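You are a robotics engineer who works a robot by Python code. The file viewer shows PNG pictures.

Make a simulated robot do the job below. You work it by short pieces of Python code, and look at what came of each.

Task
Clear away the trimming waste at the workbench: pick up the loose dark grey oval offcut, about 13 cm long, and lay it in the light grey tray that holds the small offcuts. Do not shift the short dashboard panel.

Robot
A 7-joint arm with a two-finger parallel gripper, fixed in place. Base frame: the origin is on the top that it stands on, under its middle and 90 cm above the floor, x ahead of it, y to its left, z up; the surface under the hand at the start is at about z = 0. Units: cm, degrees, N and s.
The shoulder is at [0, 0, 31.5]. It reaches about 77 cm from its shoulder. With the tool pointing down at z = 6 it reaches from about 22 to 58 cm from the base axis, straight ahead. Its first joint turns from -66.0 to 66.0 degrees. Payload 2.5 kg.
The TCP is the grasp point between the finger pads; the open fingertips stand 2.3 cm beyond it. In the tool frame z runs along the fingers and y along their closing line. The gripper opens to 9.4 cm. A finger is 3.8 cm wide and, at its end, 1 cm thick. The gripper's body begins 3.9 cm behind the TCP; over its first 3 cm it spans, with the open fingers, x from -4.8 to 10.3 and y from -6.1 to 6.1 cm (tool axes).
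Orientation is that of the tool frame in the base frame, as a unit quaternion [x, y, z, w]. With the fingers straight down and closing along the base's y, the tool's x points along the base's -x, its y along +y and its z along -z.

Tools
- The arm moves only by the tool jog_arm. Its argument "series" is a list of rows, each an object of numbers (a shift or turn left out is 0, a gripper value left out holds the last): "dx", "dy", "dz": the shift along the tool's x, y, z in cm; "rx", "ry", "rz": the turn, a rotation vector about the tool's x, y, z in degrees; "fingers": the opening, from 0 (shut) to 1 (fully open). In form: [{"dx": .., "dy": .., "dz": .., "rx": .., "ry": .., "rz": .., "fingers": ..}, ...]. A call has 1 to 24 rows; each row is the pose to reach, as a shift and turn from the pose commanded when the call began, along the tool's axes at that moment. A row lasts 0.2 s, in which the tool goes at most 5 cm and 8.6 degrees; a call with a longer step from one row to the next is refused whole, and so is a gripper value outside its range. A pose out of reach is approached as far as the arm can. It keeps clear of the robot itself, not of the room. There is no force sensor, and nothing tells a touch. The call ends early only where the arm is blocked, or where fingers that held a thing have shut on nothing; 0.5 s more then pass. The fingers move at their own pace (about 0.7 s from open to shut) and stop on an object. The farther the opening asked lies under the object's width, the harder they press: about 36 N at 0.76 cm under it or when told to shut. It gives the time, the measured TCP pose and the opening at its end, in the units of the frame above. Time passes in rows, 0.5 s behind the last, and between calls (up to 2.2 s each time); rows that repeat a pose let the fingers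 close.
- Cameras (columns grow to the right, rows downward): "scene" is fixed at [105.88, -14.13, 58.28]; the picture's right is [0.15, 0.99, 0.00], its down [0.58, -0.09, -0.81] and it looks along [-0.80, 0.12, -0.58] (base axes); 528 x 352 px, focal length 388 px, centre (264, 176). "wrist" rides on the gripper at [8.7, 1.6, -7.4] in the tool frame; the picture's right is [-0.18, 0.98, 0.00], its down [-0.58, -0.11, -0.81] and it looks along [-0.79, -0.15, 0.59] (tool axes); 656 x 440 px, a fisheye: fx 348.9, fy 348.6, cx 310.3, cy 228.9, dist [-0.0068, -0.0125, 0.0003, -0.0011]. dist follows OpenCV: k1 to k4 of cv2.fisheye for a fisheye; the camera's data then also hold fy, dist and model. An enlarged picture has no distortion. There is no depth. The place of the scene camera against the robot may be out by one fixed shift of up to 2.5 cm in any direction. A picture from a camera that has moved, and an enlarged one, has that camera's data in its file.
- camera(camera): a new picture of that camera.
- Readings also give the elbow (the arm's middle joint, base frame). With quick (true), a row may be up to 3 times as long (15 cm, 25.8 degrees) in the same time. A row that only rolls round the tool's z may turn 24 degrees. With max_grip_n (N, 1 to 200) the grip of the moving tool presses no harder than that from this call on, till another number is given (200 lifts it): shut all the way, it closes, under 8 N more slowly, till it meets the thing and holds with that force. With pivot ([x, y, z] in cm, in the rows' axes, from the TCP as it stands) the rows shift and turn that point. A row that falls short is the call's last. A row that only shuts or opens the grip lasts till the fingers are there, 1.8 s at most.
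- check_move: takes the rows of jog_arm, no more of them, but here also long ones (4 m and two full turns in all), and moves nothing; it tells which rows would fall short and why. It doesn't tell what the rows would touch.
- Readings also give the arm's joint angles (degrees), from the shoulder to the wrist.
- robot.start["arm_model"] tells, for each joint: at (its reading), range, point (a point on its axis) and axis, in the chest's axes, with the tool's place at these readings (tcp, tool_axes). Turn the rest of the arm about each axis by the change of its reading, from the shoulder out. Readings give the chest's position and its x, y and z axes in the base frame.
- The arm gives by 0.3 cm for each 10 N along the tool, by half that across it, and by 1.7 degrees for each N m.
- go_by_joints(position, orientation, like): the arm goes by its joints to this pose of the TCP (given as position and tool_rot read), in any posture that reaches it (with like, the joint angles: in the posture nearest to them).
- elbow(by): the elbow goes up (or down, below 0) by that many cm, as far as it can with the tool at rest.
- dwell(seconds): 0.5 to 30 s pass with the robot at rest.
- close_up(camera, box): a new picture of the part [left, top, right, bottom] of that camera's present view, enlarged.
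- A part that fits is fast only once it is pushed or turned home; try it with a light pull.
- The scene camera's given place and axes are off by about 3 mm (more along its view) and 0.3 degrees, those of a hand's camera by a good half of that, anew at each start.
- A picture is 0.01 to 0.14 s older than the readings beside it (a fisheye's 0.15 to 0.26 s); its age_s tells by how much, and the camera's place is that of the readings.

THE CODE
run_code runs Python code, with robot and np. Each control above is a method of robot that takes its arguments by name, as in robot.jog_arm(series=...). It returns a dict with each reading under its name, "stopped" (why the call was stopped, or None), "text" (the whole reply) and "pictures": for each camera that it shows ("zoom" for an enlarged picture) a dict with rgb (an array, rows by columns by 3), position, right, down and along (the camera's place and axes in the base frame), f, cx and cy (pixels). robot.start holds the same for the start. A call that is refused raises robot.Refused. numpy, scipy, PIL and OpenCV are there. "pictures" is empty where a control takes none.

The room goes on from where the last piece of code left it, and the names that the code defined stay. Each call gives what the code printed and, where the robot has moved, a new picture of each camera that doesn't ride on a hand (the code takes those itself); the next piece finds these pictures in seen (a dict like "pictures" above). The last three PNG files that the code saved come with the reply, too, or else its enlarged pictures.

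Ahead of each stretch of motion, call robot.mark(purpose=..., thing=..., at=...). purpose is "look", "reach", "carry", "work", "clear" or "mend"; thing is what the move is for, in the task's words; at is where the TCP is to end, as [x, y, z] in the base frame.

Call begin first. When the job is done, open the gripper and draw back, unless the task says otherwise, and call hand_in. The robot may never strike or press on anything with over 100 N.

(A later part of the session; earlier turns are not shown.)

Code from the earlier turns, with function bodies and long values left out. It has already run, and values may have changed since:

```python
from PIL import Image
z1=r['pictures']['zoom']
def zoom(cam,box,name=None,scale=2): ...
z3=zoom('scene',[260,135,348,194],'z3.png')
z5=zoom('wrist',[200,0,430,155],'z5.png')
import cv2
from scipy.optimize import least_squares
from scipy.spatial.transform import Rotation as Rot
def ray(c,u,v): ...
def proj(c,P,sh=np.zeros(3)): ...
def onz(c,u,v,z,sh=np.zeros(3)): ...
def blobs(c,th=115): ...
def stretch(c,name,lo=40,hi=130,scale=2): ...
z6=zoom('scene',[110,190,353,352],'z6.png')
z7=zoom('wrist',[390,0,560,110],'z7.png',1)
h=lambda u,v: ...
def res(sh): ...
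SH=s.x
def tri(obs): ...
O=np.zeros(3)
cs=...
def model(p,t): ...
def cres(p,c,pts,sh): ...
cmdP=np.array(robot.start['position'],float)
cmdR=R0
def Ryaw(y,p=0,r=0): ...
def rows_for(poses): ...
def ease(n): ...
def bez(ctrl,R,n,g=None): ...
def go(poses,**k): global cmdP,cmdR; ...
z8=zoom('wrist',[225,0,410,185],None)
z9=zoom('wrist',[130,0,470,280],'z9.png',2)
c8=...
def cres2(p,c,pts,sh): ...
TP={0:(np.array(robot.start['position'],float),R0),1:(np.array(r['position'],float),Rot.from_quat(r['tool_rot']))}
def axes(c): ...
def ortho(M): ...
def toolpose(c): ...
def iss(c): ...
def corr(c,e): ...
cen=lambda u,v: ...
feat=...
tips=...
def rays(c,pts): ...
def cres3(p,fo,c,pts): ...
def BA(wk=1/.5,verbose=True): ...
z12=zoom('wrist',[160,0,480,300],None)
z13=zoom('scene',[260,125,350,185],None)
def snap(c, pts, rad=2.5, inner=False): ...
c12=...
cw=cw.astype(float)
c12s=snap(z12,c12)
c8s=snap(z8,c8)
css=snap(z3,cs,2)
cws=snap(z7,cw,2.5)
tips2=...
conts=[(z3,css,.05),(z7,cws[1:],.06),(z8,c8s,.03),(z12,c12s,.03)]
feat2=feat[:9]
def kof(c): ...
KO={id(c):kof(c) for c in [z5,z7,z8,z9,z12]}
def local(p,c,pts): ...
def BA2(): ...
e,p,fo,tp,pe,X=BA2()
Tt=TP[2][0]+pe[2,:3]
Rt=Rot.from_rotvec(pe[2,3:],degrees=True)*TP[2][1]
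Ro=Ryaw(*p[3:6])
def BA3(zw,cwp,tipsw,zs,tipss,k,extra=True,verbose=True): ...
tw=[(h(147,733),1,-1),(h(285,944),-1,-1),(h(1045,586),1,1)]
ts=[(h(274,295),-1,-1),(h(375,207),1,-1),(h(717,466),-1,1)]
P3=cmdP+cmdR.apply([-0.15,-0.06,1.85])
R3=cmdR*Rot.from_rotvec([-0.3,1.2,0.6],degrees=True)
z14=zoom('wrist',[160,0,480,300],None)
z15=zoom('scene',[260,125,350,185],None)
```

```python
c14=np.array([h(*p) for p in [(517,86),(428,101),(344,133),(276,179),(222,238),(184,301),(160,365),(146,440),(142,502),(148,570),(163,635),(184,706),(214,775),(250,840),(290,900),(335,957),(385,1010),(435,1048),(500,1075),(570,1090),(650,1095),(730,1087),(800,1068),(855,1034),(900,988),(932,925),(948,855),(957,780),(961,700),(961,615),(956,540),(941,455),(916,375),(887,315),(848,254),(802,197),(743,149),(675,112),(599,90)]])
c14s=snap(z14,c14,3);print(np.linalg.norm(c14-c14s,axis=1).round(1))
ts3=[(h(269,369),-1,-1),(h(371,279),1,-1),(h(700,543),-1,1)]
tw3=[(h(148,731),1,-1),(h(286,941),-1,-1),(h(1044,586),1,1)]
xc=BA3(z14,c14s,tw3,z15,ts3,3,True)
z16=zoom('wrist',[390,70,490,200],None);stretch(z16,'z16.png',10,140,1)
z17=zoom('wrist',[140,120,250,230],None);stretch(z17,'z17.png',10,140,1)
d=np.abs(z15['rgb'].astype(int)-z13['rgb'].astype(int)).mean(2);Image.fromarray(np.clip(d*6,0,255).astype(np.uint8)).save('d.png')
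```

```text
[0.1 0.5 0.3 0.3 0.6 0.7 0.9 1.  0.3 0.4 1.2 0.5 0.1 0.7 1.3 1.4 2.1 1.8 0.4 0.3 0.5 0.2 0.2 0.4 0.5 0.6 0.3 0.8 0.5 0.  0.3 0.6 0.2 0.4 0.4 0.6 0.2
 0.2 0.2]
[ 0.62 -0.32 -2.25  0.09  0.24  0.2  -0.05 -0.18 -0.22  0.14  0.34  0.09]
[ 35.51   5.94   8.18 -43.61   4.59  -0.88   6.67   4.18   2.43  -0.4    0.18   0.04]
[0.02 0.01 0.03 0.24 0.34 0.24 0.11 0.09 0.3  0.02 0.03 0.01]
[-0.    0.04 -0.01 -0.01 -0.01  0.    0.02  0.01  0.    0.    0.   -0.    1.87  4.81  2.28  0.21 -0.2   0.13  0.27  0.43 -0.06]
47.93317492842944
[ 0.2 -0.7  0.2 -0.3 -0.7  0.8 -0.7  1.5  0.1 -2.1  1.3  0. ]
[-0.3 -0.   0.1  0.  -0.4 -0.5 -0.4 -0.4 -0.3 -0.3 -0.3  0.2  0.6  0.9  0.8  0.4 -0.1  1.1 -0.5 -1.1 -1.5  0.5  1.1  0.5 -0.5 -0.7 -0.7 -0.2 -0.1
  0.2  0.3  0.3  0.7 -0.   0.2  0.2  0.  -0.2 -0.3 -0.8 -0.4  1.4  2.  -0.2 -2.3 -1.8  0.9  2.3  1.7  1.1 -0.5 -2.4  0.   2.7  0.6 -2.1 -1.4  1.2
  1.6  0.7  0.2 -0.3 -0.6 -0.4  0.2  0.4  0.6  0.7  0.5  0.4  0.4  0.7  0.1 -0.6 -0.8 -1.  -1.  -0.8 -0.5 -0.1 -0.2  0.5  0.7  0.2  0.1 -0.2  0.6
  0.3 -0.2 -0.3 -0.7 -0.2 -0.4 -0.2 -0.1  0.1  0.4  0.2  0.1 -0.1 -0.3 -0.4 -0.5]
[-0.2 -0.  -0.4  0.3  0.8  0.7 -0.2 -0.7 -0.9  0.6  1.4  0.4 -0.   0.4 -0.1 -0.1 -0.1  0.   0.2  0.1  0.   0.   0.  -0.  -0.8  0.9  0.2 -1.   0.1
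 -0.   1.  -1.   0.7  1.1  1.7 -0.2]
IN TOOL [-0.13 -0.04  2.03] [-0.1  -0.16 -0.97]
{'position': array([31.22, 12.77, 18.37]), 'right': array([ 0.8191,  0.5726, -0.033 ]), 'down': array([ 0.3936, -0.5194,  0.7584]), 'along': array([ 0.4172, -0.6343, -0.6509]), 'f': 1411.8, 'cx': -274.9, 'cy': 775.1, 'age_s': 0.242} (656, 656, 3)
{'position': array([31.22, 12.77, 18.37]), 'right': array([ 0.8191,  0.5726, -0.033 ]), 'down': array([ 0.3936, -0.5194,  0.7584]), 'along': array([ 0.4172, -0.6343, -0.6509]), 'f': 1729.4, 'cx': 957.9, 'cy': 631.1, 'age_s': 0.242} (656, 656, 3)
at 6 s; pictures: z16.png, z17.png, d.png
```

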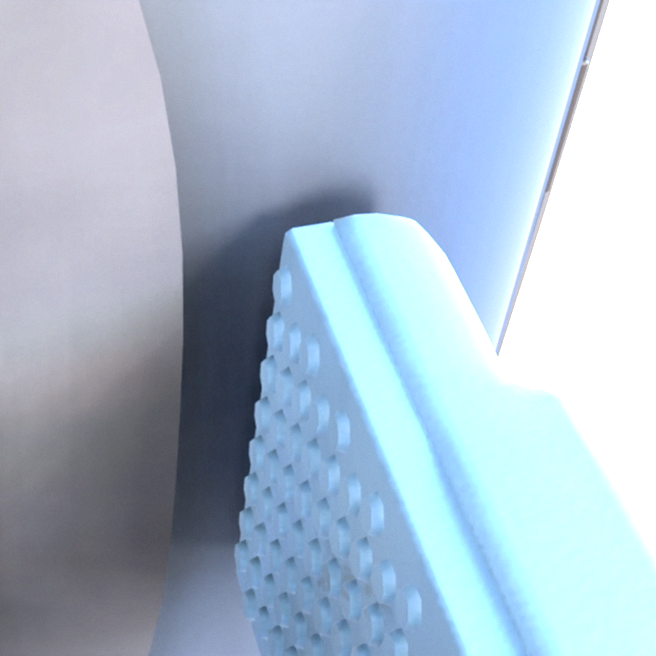

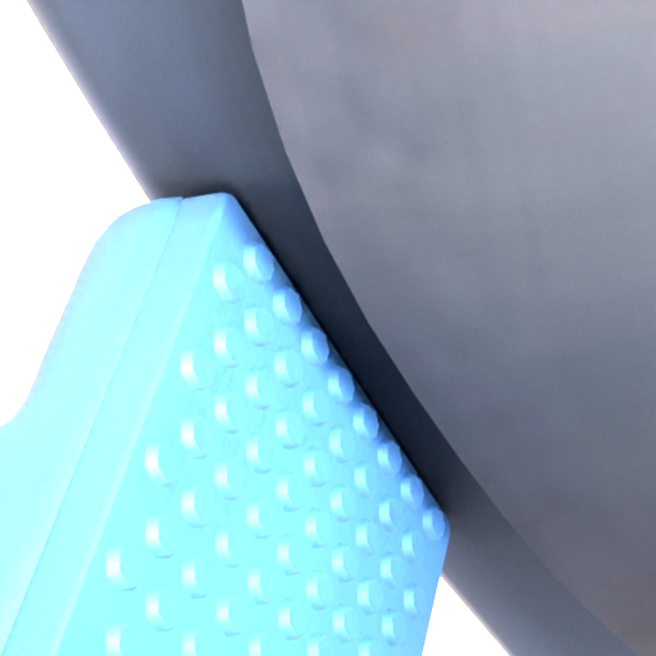

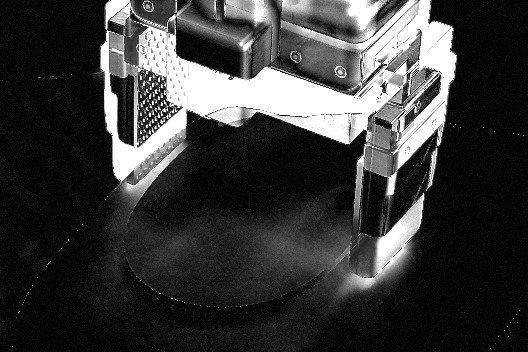

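```python
robot.mark(purpose='reach',thing='dark grey oval offcut',at=[float(v) for v in P3])
r4=go([(P3,R3,0.0)],max_grip_n=14)
z18=zoom('wrist',[160,0,480,300],None);stretch(z18,'z18.png',20,180)
z19=zoom('scene',[260,125,350,185],None);stretch(z19,'z19.png',20,160)
```

```text
time_s: 7.1
position: [35.52, 5.85, 10.24]
tool_rot: [0.377, 0.925, 0.006, -0.04]
finger_gap: 8.16
joint angles: [-5.6, 39.7, 2.7, 113.7, 2.3, 30.3, 49.9]
elbow: [21.21, 2.07, 52.71]
joints allow a turn about the tool's z of: [170.0, -280.0]
chest position: [0.01, 0.0, 31.49]
chest axes: [[1.0, 0.0, 0.0001], [0.0, 1.0, 0.0], [-0.0001, 0.0, 1.0]]
{'position': array([31.05, 12.69, 18.39]), 'right': array([ 0.8164,  0.5764, -0.0354]), 'down': array([ 0.3959, -0.5143,  0.7607]), 'along': array([ 0.4202, -0.6351, -0.6481]), 'f': 545.6, 'cx': 303.6, 'cy': 503.9, 'age_s': 0.211} (656, 656, 3)
{'position': array([105.88, -14.13,  58.28]), 'right': array([0.1493, 0.9888, 0.    ]), 'down': array([ 0.5781, -0.0873, -0.8113]), 'along': array([-0.8022,  0.1212, -0.5846]), 'f': 2274.4, 'cx': 23.5, 'cy': 299.2, 'age_s': 0.042} (352, 528, 3)
at 7 s; pictures: scene, z18.png, z19.png
```

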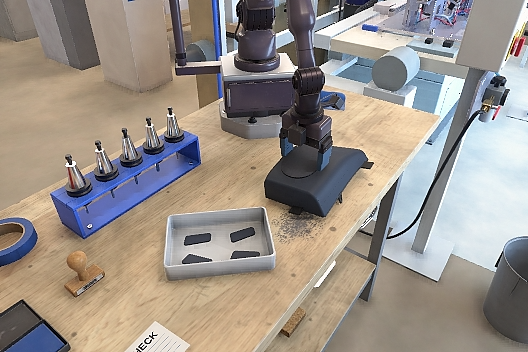

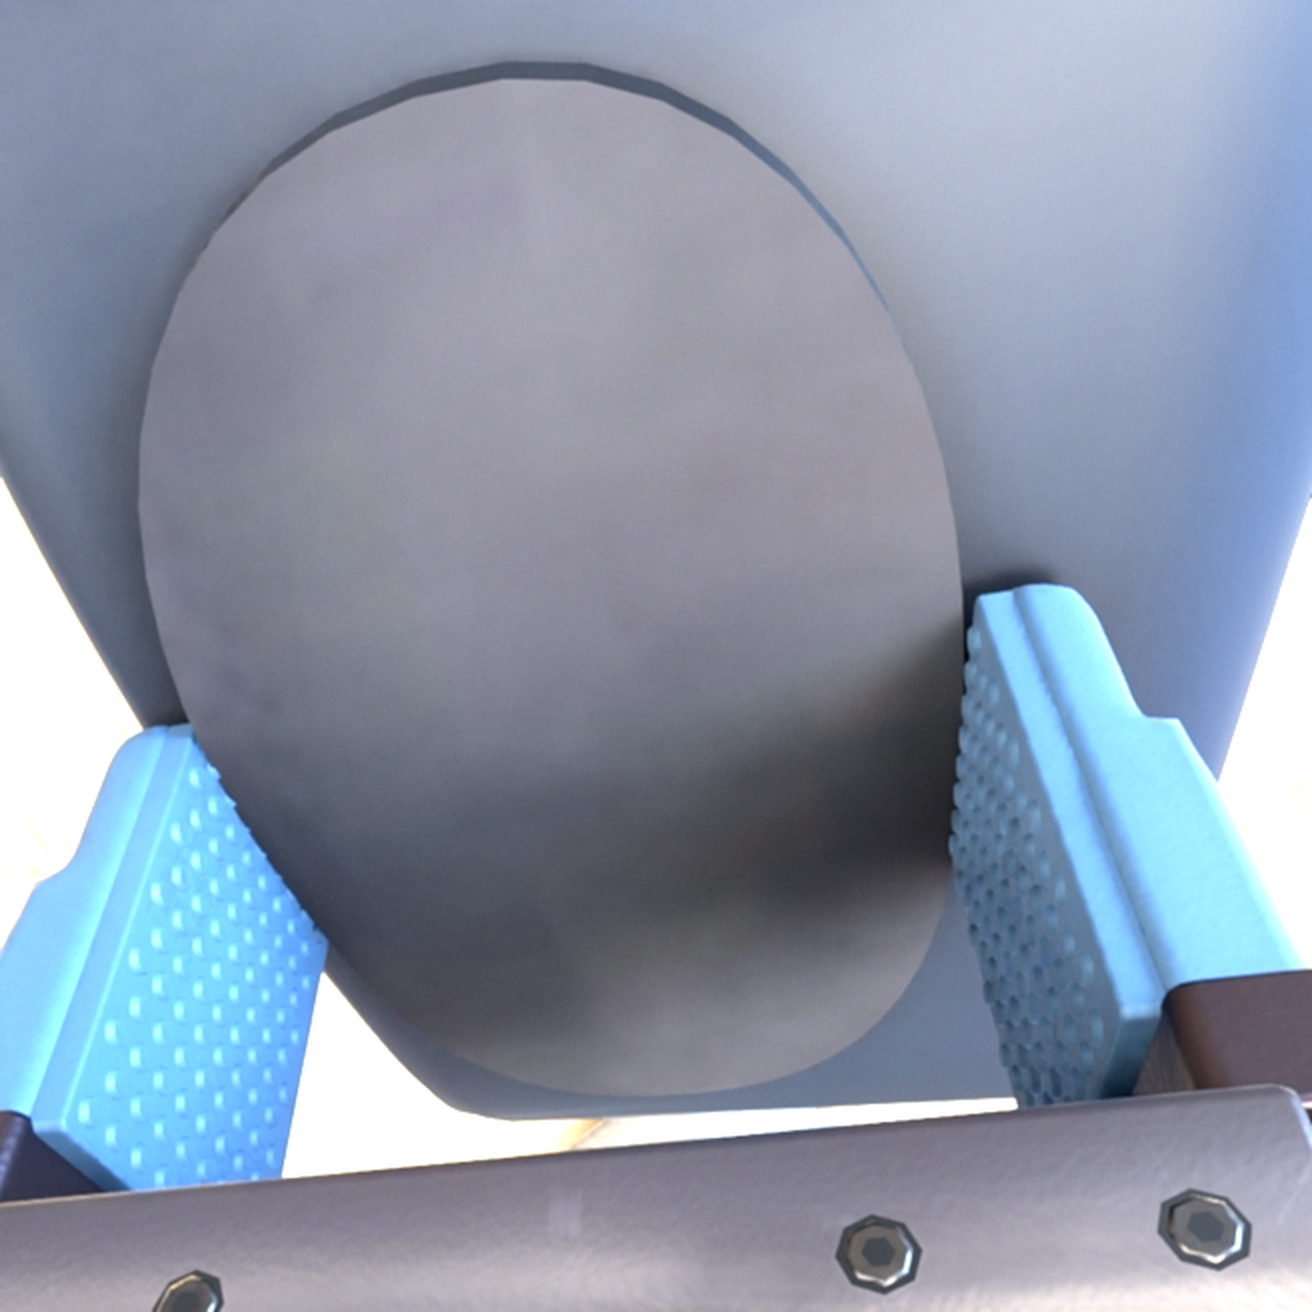

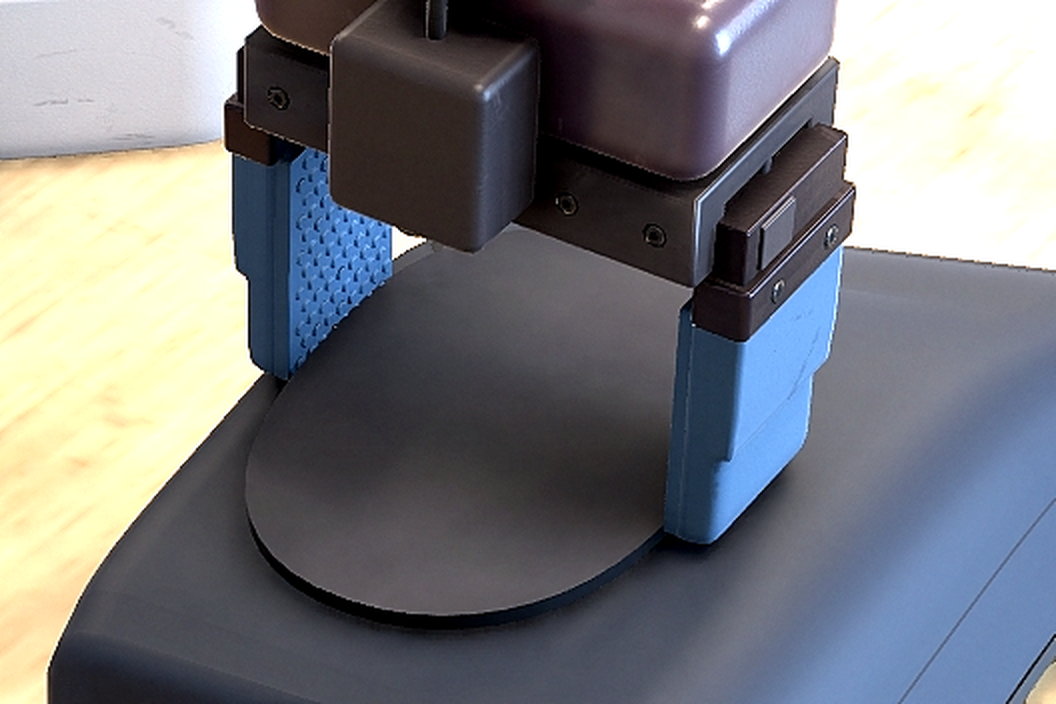

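```python
z20=zoom('scene',[250,130,385,220],'z20.png')
a=z1['rgb'].mean(2);b=z20['rgb'].mean(2)
Image.fromarray(np.clip(np.stack([a,b,b],2)*1.3,0,255).astype(np.uint8)).resize((1056,704),Image.LANCZOS).save('ov.png')
def track(A,B,u,v,w=12,s=14):
    a=cv2.resize(A['rgb'],None,fx=4,fy=4,interpolation=cv2.INTER_CUBIC);b=cv2.resize(B['rgb'],None,fx=4,fy=4,interpolation=cv2.INTER_CUBIC)
    a=np.minimum(a,150);b=np.minimum(b,150)
    a=cv2.copyMakeBorder(a,200,200,200,200,cv2.BORDER_REPLICATE);b=cv2.copyMakeBorder(b,200,200,200,200,cv2.BORDER_REPLICATE)
    U,V,W,S=u*4+200,v*4+200,w*4,s*4
    m=cv2.matchTemplate(b[V-W-S:V+W+S,U-W-S:U+W+S],a[V-W:V+W,U-W:U+W],cv2.TM_CCOEFF_NORMED);_,q,_,l=cv2.minMaxLoc(m);return (np.array(l)-S)/4,q
SH2=np.array([.62,-.32,-2.25])
PF=[('near-left corner',55,258,1.5),('tab',143,318,1.2),('near-right corner',280,336,1.5),('leg',346,281,0),('far tab',476,127,2),('far-left top',195,53,7)]
def panelshift(B):
    for n,u,v,z in PF:
        d,q=track(z1,B,u,v);print(n,d,round(q,2),onz(z1,u,v,z,SH2).round(1),(onz(z1,u+d[0],v+d[1],z,SH2)-onz(z1,u,v,z,SH2)).round(2))
panelshift(z20)
```

```text
{'position': array([105.88, -14.13,  58.28]), 'right': array([0.1493, 0.9888, 0.    ]), 'down': array([ 0.5781, -0.0873, -0.8113]), 'along': array([-0.8022,  0.1212, -0.5846]), 'f': 1516.3, 'cx': 54.8, 'cy': 179.9, 'age_s': 0.042} (352, 528, 3)
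near-left corner [7.25 4.  ] 0.99 [39.3 -4.3  1.5] [ 0.42  0.36 -0.  ]
tab [9.   4.25] 0.93 [44.8 -0.2  1.2] [ 0.42  0.42 -0.  ]
near-right corner [10.    3.75] 0.98 [47.7  6.7  1.5] [0.37 0.45 0.  ]
leg [8.5 3. ] 0.96 [42.  12.3  0. ] [ 0.33  0.4  -0.  ]
far tab [6.5 1.5] 0.96 [30.7 24.3  2. ] [0.23 0.35 0.  ]
far-left top [-14.  14.] 0.17 [27.1  6.4  7. ] [ 1.5  -1.23  0.  ]
at 7 s; pictures: z20.png, ov.png
```

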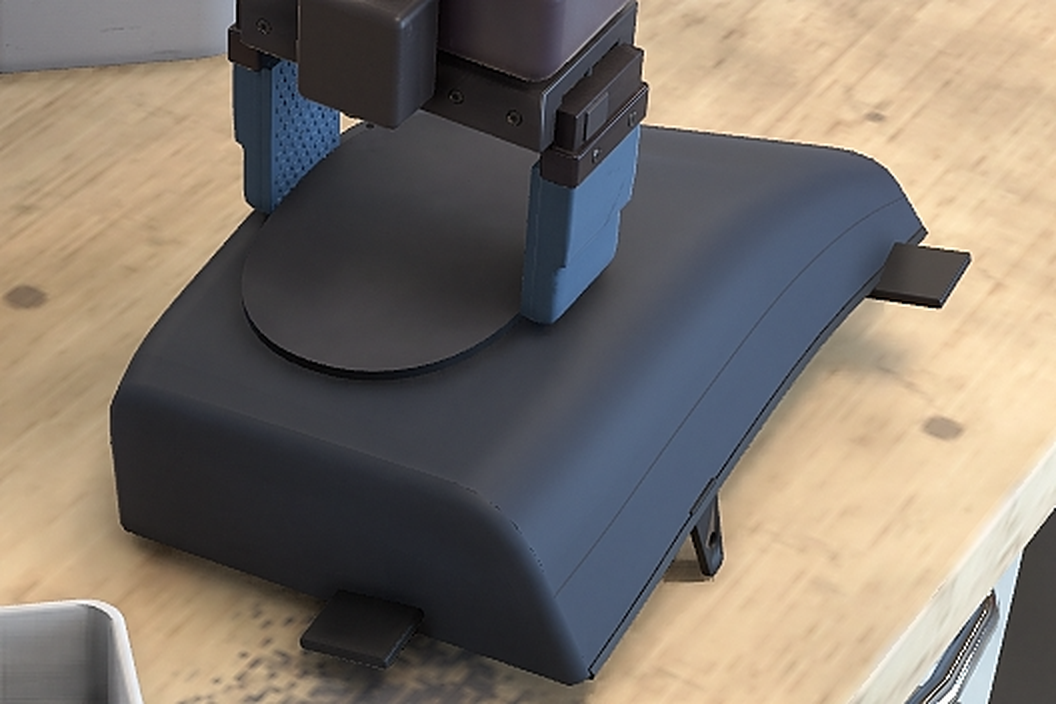

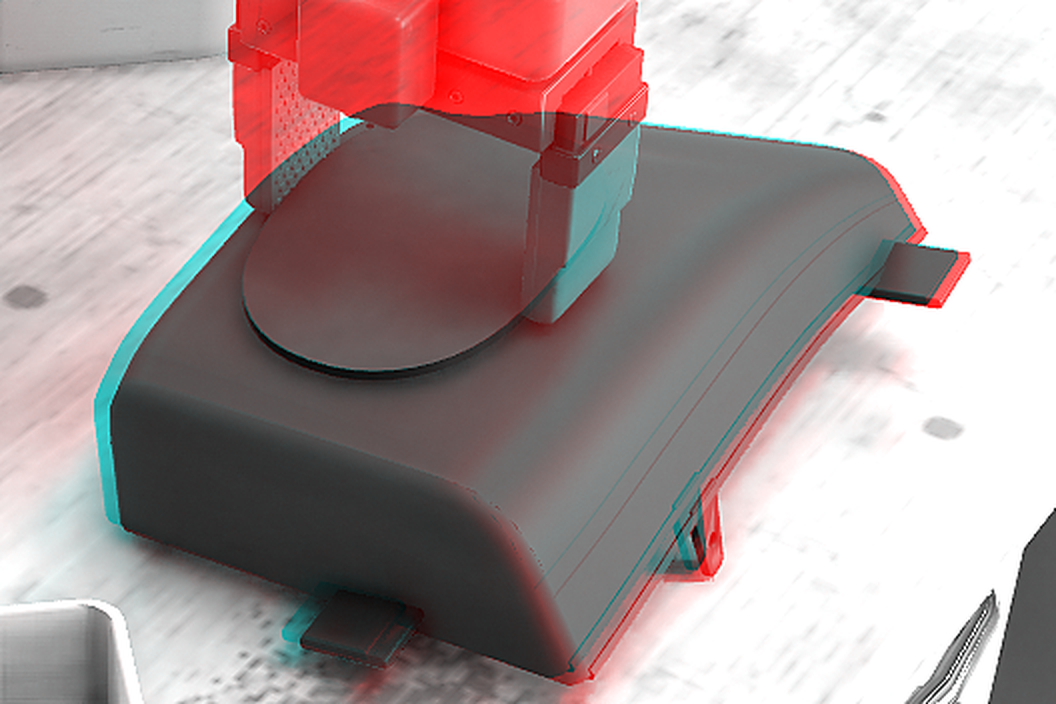

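```python
P4=P3+0.63*np.array([-0.72,-0.69,0])
robot.mark(purpose='mend',thing='short dashboard panel',at=[float(v) for v in P4])
r5=go(bez([P4],R3,4))
z21=zoom('scene',[250,130,385,220],'z21.png');panelshift(z21)
def overlay(B):
    a=z1['rgb'].mean(2);b=B['rgb'].mean(2)
    Image.fromarray(np.clip(np.stack([a,b,b],2)*1.3,0,255).astype(np.uint8)).resize((1056,704),Image.LANCZOS).save('ov.png')
overlay(z21)
z22=zoom('wrist',[160,0,480,300],None);stretch(z22,'z22.png',20,180,1)
```

```text
time_s: 8.2
position: [35.4, 5.42, 10.22]
tool_rot: [0.376, 0.926, 0.009, -0.037]
finger_gap: 8.15
joint angles: [-4.9, 39.2, 2.9, 114.8, 2.5, 29.4, 49.3]
elbow: [21.06, 1.78, 53.03]
joints allow a turn about the tool's z of: [170.0, -280.0]
chest position: [0.01, 0.0, 31.49]
chest axes: [[1.0, 0.0, 0.0001], [0.0, 1.0, 0.0], [-0.0001, 0.0, 1.0]]
{'position': array([105.88, -14.13,  58.28]), 'right': array([0.1493, 0.9888, 0.    ]), 'down': array([ 0.5781, -0.0873, -0.8113]), 'along': array([-0.8022,  0.1212, -0.5846]), 'f': 1516.3, 'cx': 54.8, 'cy': 179.9, 'age_s': 0.044} (352, 528, 3)
near-left corner [1.25 1.  ] 1.0 [39.3 -4.3  1.5] [ 0.1   0.06 -0.  ]
tab [1.25 1.25] 0.97 [44.8 -0.2  1.2] [0.11 0.05 0.  ]
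near-right corner [1.5  1.75] 0.98 [47.7  6.7  1.5] [0.15 0.04 0.  ]
leg [1.75 1.5 ] 0.97 [42.  12.3  0. ] [0.15 0.06 0.  ]
far tab [2.25 1.5 ] 0.97 [30.7 24.3  2. ] [0.19 0.08 0.  ]
far-left top [-14.  14.] 0.13 [27.1  6.4  7. ] [ 1.5  -1.23  0.  ]
{'position': array([30.8 , 12.45, 18.41]), 'right': array([ 0.8162,  0.5772, -0.0275]), 'down': array([ 0.3925, -0.5188,  0.7595]), 'along': array([ 0.4241, -0.6307, -0.65  ]), 'f': 545.6, 'cx': 303.6, 'cy': 503.9, 'age_s': 0.213} (656, 656, 3)
at 8 s; pictures: scene, z21.png, ov.png, z22.png
```

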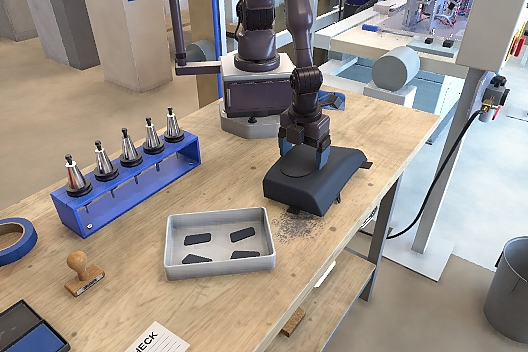

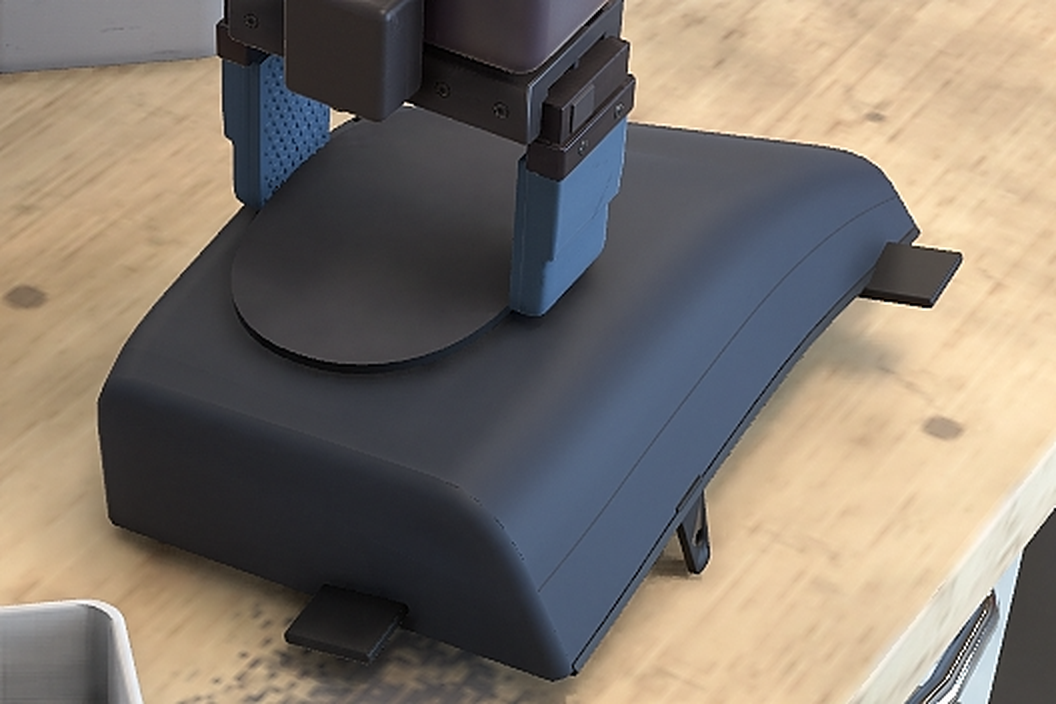

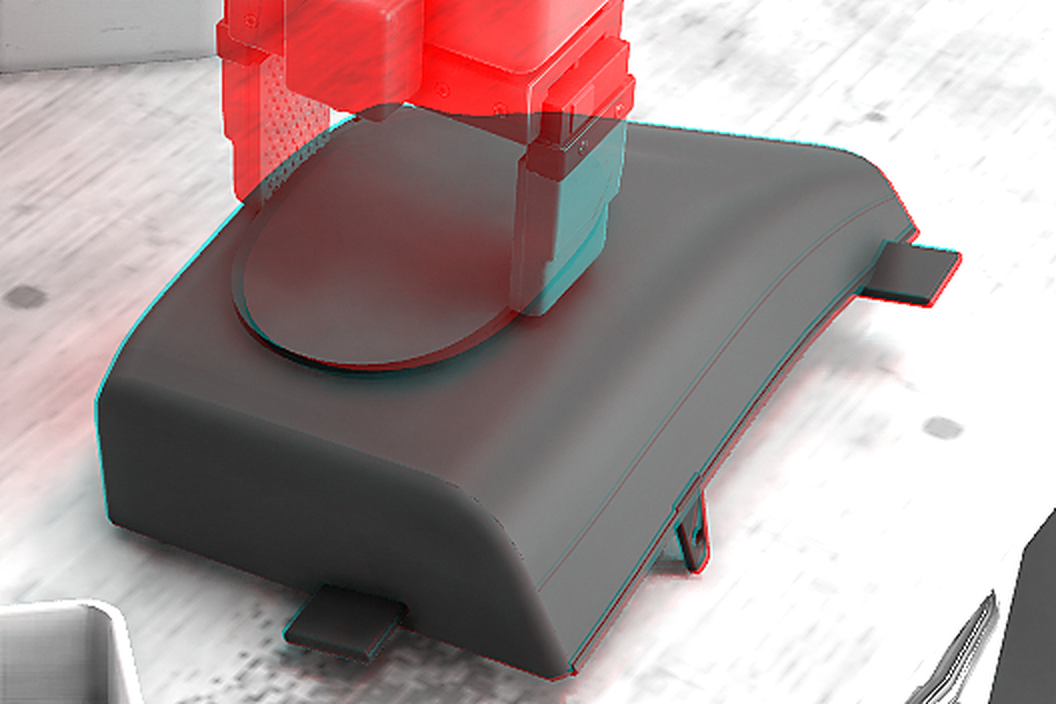

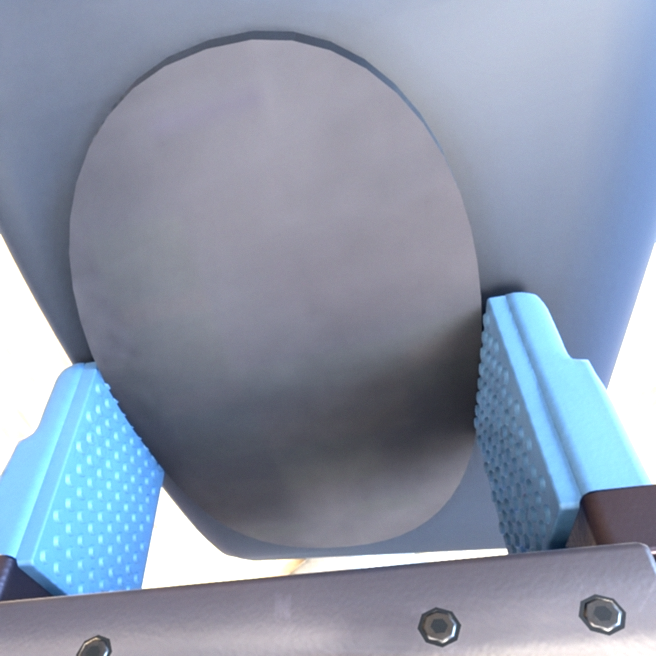

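```python
cor=[]
for a,b in [((257,113),(163,585)),((672,75),(1100,407)),((714,281),(1072,980)),((239,333),(352,1078))]:
    d=corr(z5,e);dR=Rot.from_rotvec(pe[0,3:],degrees=True);d['position']=d['position']+pe[0,:3]
    for n in ['right','down','along']:d[n]=dR.apply(d[n])
    t=tri([(corr(z6,e),h(*a),O),(d,h(*b),O)]);print(t);cor.append(t[0])
TC=np.mean(cor,0);print(TC)
robot.mark(purpose='carry',thing='dark grey oval offcut',at=[float(TC[0]),float(TC[1]),3.3])
r6=go(bez([P4+[0,0,2.5]],R3,5))
z23=zoom('scene',[250,130,385,220],'z23.png');panelshift(z23)
z24=zoom('wrist',[160,0,480,300],None);stretch(z24,'z24.png',20,180,1)
```

```text
(array([ 45.33, -24.19,   3.69]), [np.float64(0.0), np.float64(0.0)])
(array([45.57, -4.81,  3.77]), [np.float64(0.1), np.float64(0.1)])
(array([58.85, -5.  ,  3.81]), [np.float64(0.02), np.float64(0.02)])
(array([ 58.57, -24.39,   3.59]), [np.float64(0.04), np.float64(0.04)])
[ 52.08   -14.5975   3.715 ]
time_s: 9.7
position: [35.08, 5.38, 12.57]
tool_rot: [0.376, 0.926, 0.011, -0.036]
finger_gap: 8.15
joint angles: [-4.6, 35.1, 3.1, 115.9, 2.7, 32.1, 49.1]
elbow: [19.41, 1.5, 54.45]
joints allow a turn about the tool's z of: [170.0, -280.0]
chest position: [0.01, 0.0, 31.49]
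chest axes: [[1.0, 0.0, 0.0], [0.0, 1.0, 0.0], [0.0, 0.0, 1.0]]
{'position': array([105.88, -14.13,  58.28]), 'right': array([0.1493, 0.9888, 0.    ]), 'down': array([ 0.5781, -0.0873, -0.8113]), 'along': array([-0.8022,  0.1212, -0.5846]), 'f': 1516.3, 'cx': 54.8, 'cy': 179.9, 'age_s': 0.03} (352, 528, 3)
near-left corner [0.5  0.75] 0.99 [39.3 -4.3  1.5] [ 0.07  0.02 -0.  ]
tab [0.25 0.75] 0.99 [44.8 -0.2  1.2] [0.06 0.   0.  ]
near-right corner [0.25 1.25] 0.98 [47.7  6.7  1.5] [ 0.1  -0.01 -0.  ]
leg [0.75 1.25] 0.98 [42.  12.3  0. ] [0.12 0.01 0.  ]
far tab [1.75 1.25] 0.97 [30.7 24.3  2. ] [0.15 0.06 0.  ]
far-left top [11. 14.] 0.79 [27.1  6.4  7. ] [1.74 0.3  0.  ]
{'position': array([30.62, 12.2 , 20.7 ]), 'right': array([ 0.8162,  0.5774, -0.0191]), 'down': array([ 0.3866, -0.5214,  0.7607]), 'along': array([ 0.4292, -0.6282, -0.6489]), 'f': 545.6, 'cx': 303.6, 'cy': 503.9, 'age_s': 0.233} (656, 656, 3)
at 10 s; pictures: scene, z23.png, z24.png
```

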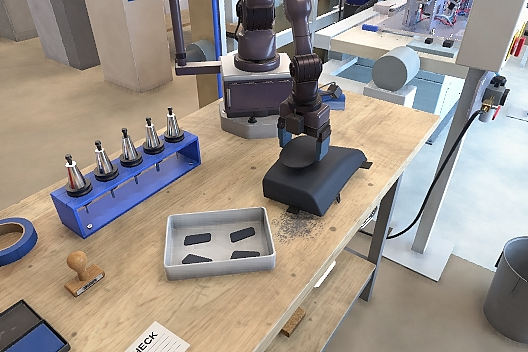

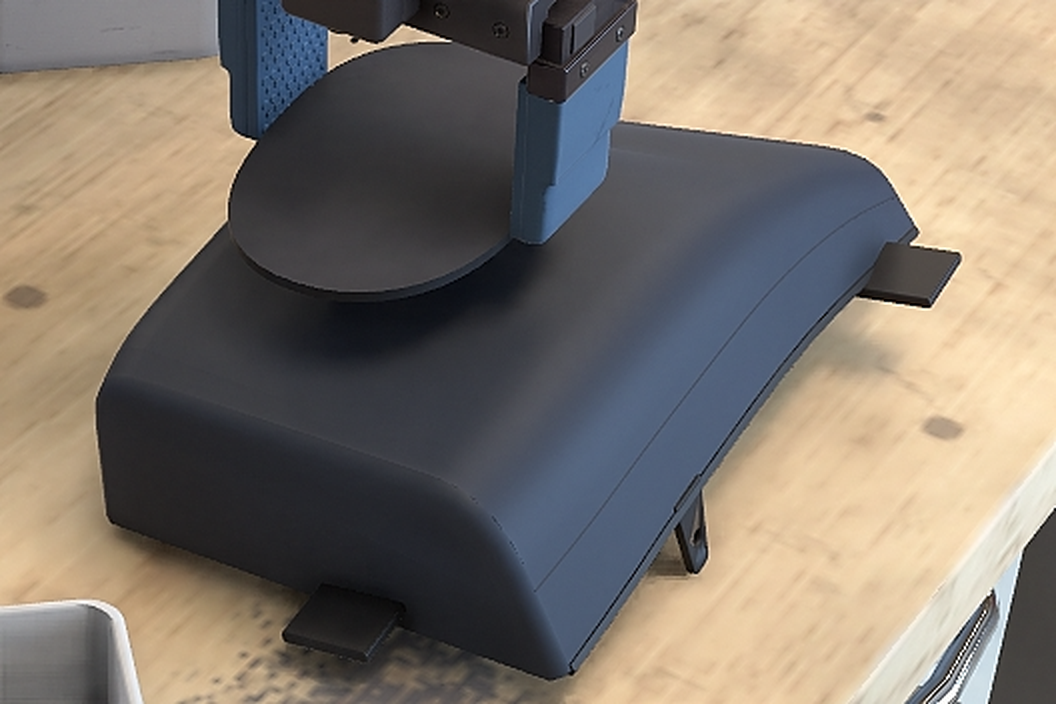

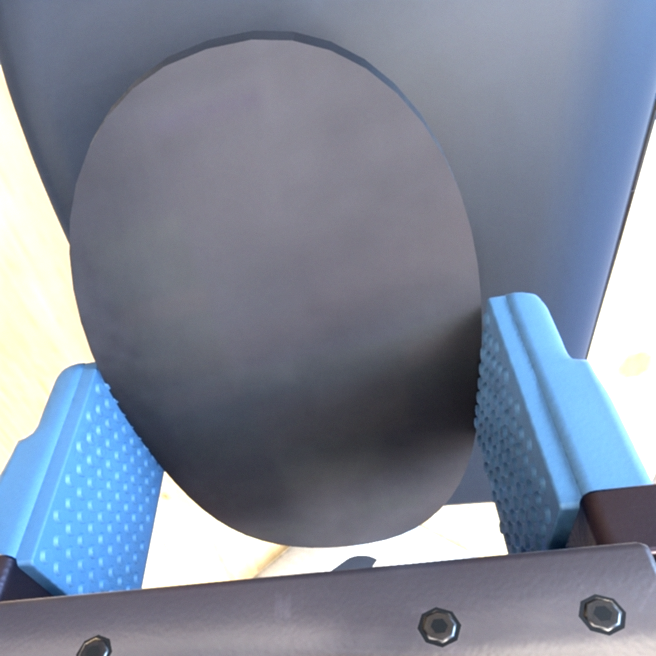

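```python
R5=Ryaw(-90.7,1.6,0);P5=np.array([52.15,-14.6,7.8])
ps=bez([[37.5,2.7,16.5],[52.15,-14.6,16.5],P5],R5,16)
print(robot.check_move(series=rows_for(ps+[(np.array([52.15,-14.6,3.2]),R5,None)]))['text'])
print(np.array([q[0] for q in ps]).round(1))
```

```text
every row is in reach
[[ 35.2   5.4  12.7]
 [ 35.5   5.   13. ]
 [ 36.1   4.4  13.5]
 [ 37.    3.2  14.1]
 [ 38.4   1.6  14.6]
 [ 40.2  -0.5  15. ]
 [ 42.3  -3.   15.1]
 [ 44.5  -5.6  14.9]
 [ 46.7  -8.2  14.4]
 [ 48.6 -10.4  13.6]
 [ 50.1 -12.2  12.5]
 [ 51.2 -13.5  11.3]
 [ 51.8 -14.2  10. ]
 [ 52.1 -14.5   8.9]
 [ 52.1 -14.6   8.1]
 [ 52.2 -14.6   7.8]]
at 10 s; pictures: scene
```

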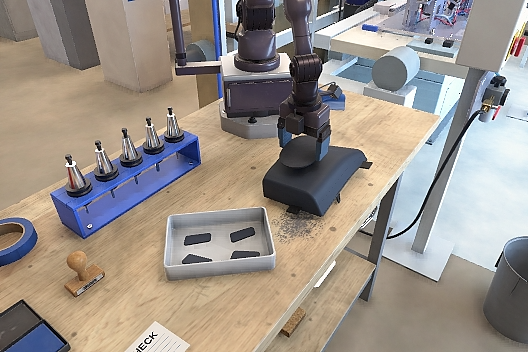

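```python
robot.mark(purpose='carry',thing='dark grey oval offcut',at=[52.15,-14.6,3.3])
r7=go(ps)
z25=zoom('scene',[135,170,305,283],'z25.png')
w5=robot.camera(camera='wrist')['pictures']['wrist'];Image.fromarray(w5['rgb']).resize((1312,880),Image.LANCZOS).save('w5.png')
```

```text
time_s: 13.2
position: [52.11, -14.62, 7.63]
tool_rot: [0.712, 0.702, 0.01, -0.009]
finger_gap: 8.15
joint angles: [11.3, 67.5, -9.7, 59.7, 13.0, 54.1, 67.9]
elbow: [28.04, -5.88, 40.87]
joints allow a turn about the tool's z of: [120.0, -270.0]
chest position: [0.01, 0.0, 31.49]
chest axes: [[1.0, 0.0, 0.0], [0.0, 1.0, 0.0], [0.0, 0.0, 1.0]]
{'position': array([105.88, -14.13,  58.28]), 'right': array([0.1493, 0.9888, 0.    ]), 'down': array([ 0.5781, -0.0873, -0.8113]), 'along': array([-0.8022,  0.1212, -0.5846]), 'f': 1204.1, 'cx': 400.7, 'cy': 19.2, 'age_s': 0.021} (352, 528, 3)
at 13 s; pictures: scene, z25.png, w5.png
```

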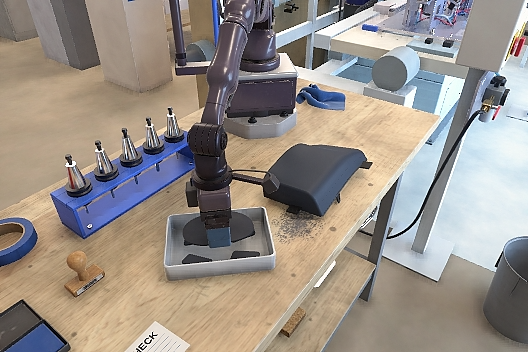

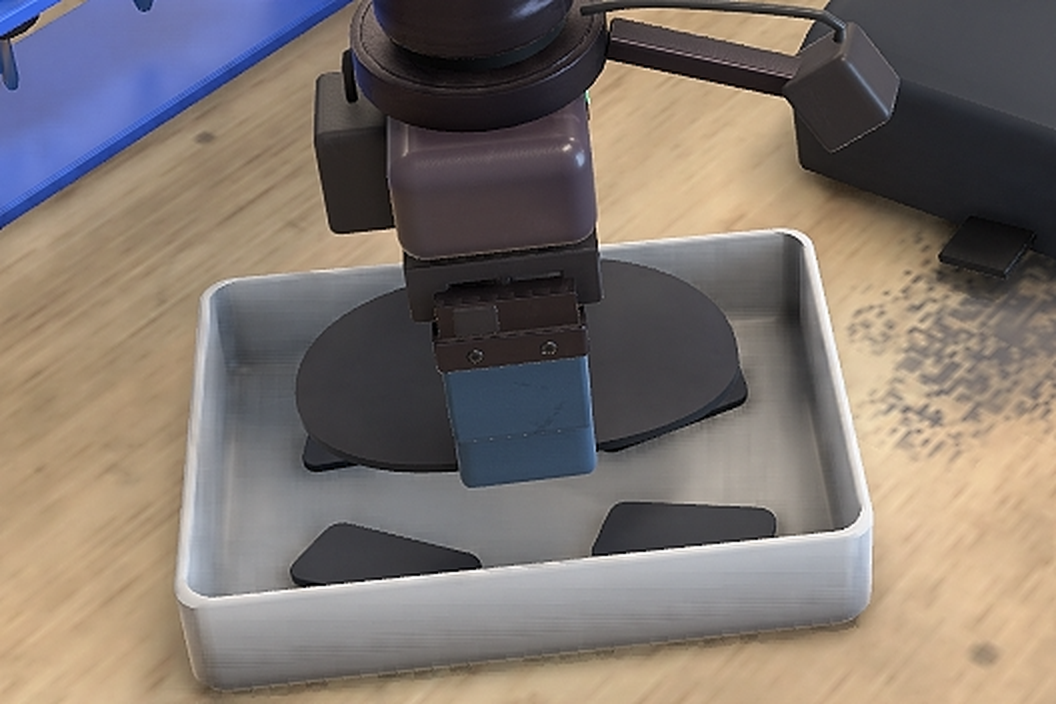

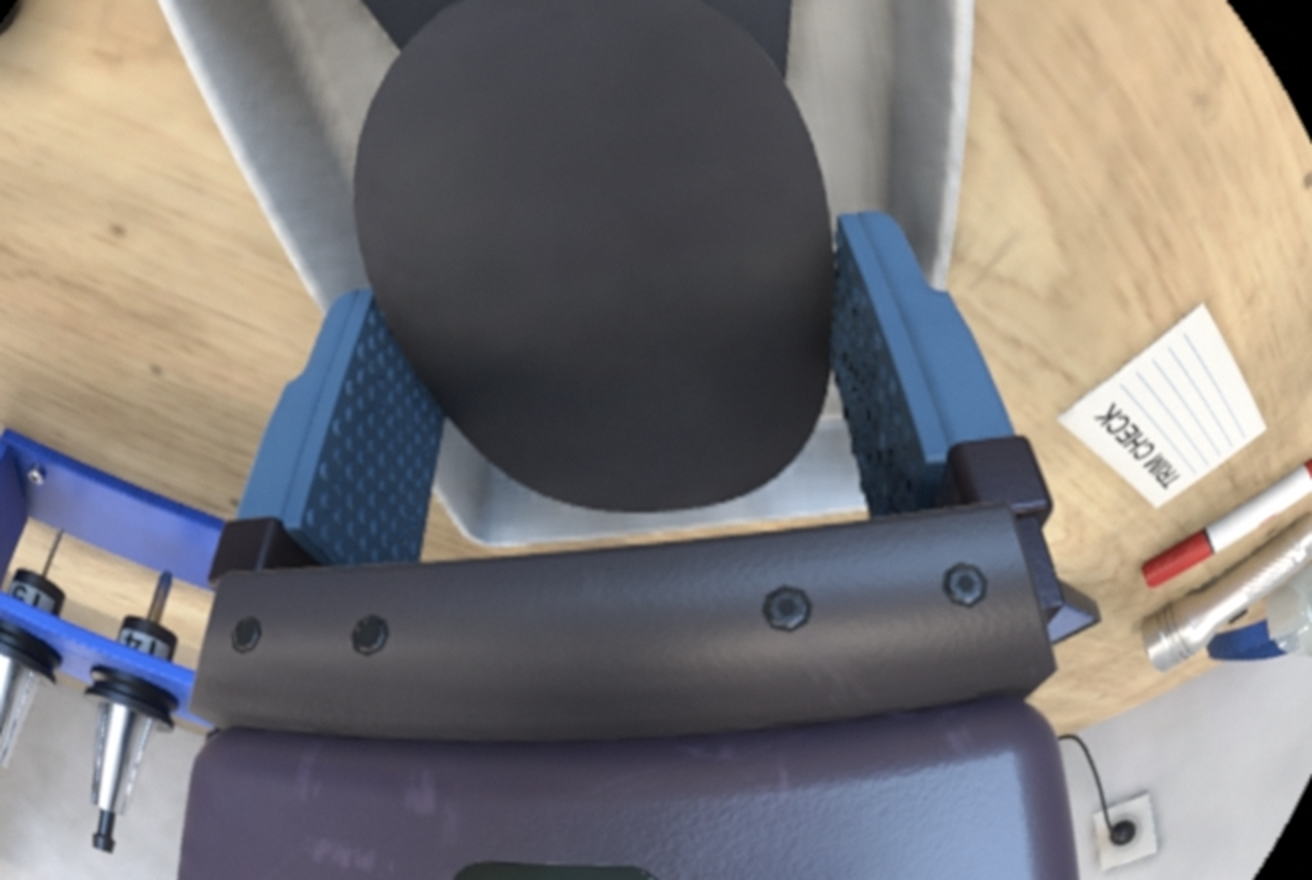

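```python
ec=xc[:12];W=corr(w5,ec);T5,Rk5=toolpose(w5);print(T5)
for uv in [(165,2),(320,300),(968,5),(940,280),(480,543),(850,514)]:
    P=onz(W,*h(*uv),3.75);print(P.round(2),Rk5.inv().apply(P-T5).round(2))
S=corr(z25,ec)
print(proj(S,[T5+Rk5.apply([s*1.8,5.0,2.3]) for s in (-1,1)])*2)
print(proj(S,[P5+R5.apply([s*1.8,5.0,2.3]) for s in (-1,1)])*2)
z26=zoom('scene',[175,235,265,295],'z26.png')
```

```text
[ 52.41731702 -14.59635934   7.74978957]
[45.77 -6.04  3.75] [ 8.35 -6.76  4.23]
[ 45.71 -13.75   3.75] [ 0.64 -6.73  4.  ]
[59.6  -9.46  3.75] [5.1  7.11 4.17]
[ 59.48 -15.84   3.75] [-1.28  7.06  3.98]
[ 45.82 -24.36   3.75] [-9.96 -6.49  3.69]
[ 57.89 -25.05   3.75] [-10.5    5.59   3.71]
[[468.49696799 494.26631655]
 [594.43567444 478.46398716]]
[[467.7425104  486.35685264]
 [593.34367034 470.75647428]]
{'position': array([105.88, -14.13,  58.28]), 'right': array([0.1493, 0.9888, 0.    ]), 'down': array([ 0.5781, -0.0873, -0.8113]), 'along': array([-0.8022,  0.1212, -0.5846]), 'f': 2274.4, 'cx': 522.1, 'cy': -346.1, 'age_s': 0.021} (352, 528, 3)
at 13 s; pictures: z26.png
```

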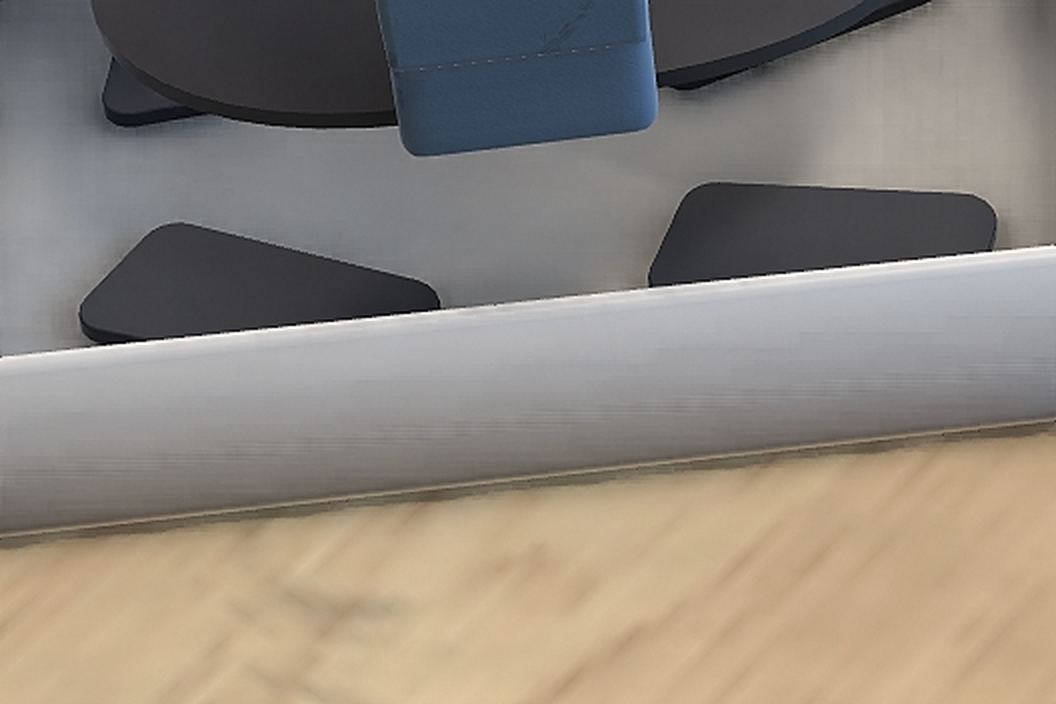

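```python
P6=np.array([52.27,-14.6,3.3])
robot.mark(purpose='carry',thing='dark grey oval offcut',at=[float(v) for v in P6])
r8=go(bez([P6],R5,7))
z27=zoom('scene',[135,170,305,283],'z27.png')
z28=zoom('wrist',[160,0,480,300],None);stretch(z28,'z28.png',10,220,2)
```

```text
time_s: 14.9
position: [52.36, -14.67, 3.47]
tool_rot: [0.712, 0.702, 0.01, -0.01]
finger_gap: 8.15
joint angles: [11.7, 73.7, -9.3, 56.0, 13.5, 51.7, 67.9]
elbow: [28.97, -6.51, 37.48]
joints allow a turn about the tool's z of: [120.0, -270.0]
chest position: [0.01, 0.0, 31.49]
chest axes: [[1.0, 0.0, 0.0], [0.0, 1.0, 0.0], [0.0, 0.0, 1.0]]
{'position': array([105.88, -14.13,  58.28]), 'right': array([0.1493, 0.9888, 0.    ]), 'down': array([ 0.5781, -0.0873, -0.8113]), 'along': array([-0.8022,  0.1212, -0.5846]), 'f': 1204.1, 'cx': 400.7, 'cy': 19.2, 'age_s': 0.024} (352, 528, 3)
{'position': array([54.1 , -6.22, 11.27]), 'right': array([ 0.9805, -0.1963, -0.0053]), 'down': array([-0.1163, -0.602 ,  0.79  ]), 'along': array([-0.1582, -0.774 , -0.613 ]), 'f': 545.6, 'cx': 303.6, 'cy': 503.9, 'age_s': 0.227} (656, 656, 3)
at 15 s; pictures: scene, z27.png, z28.png
```

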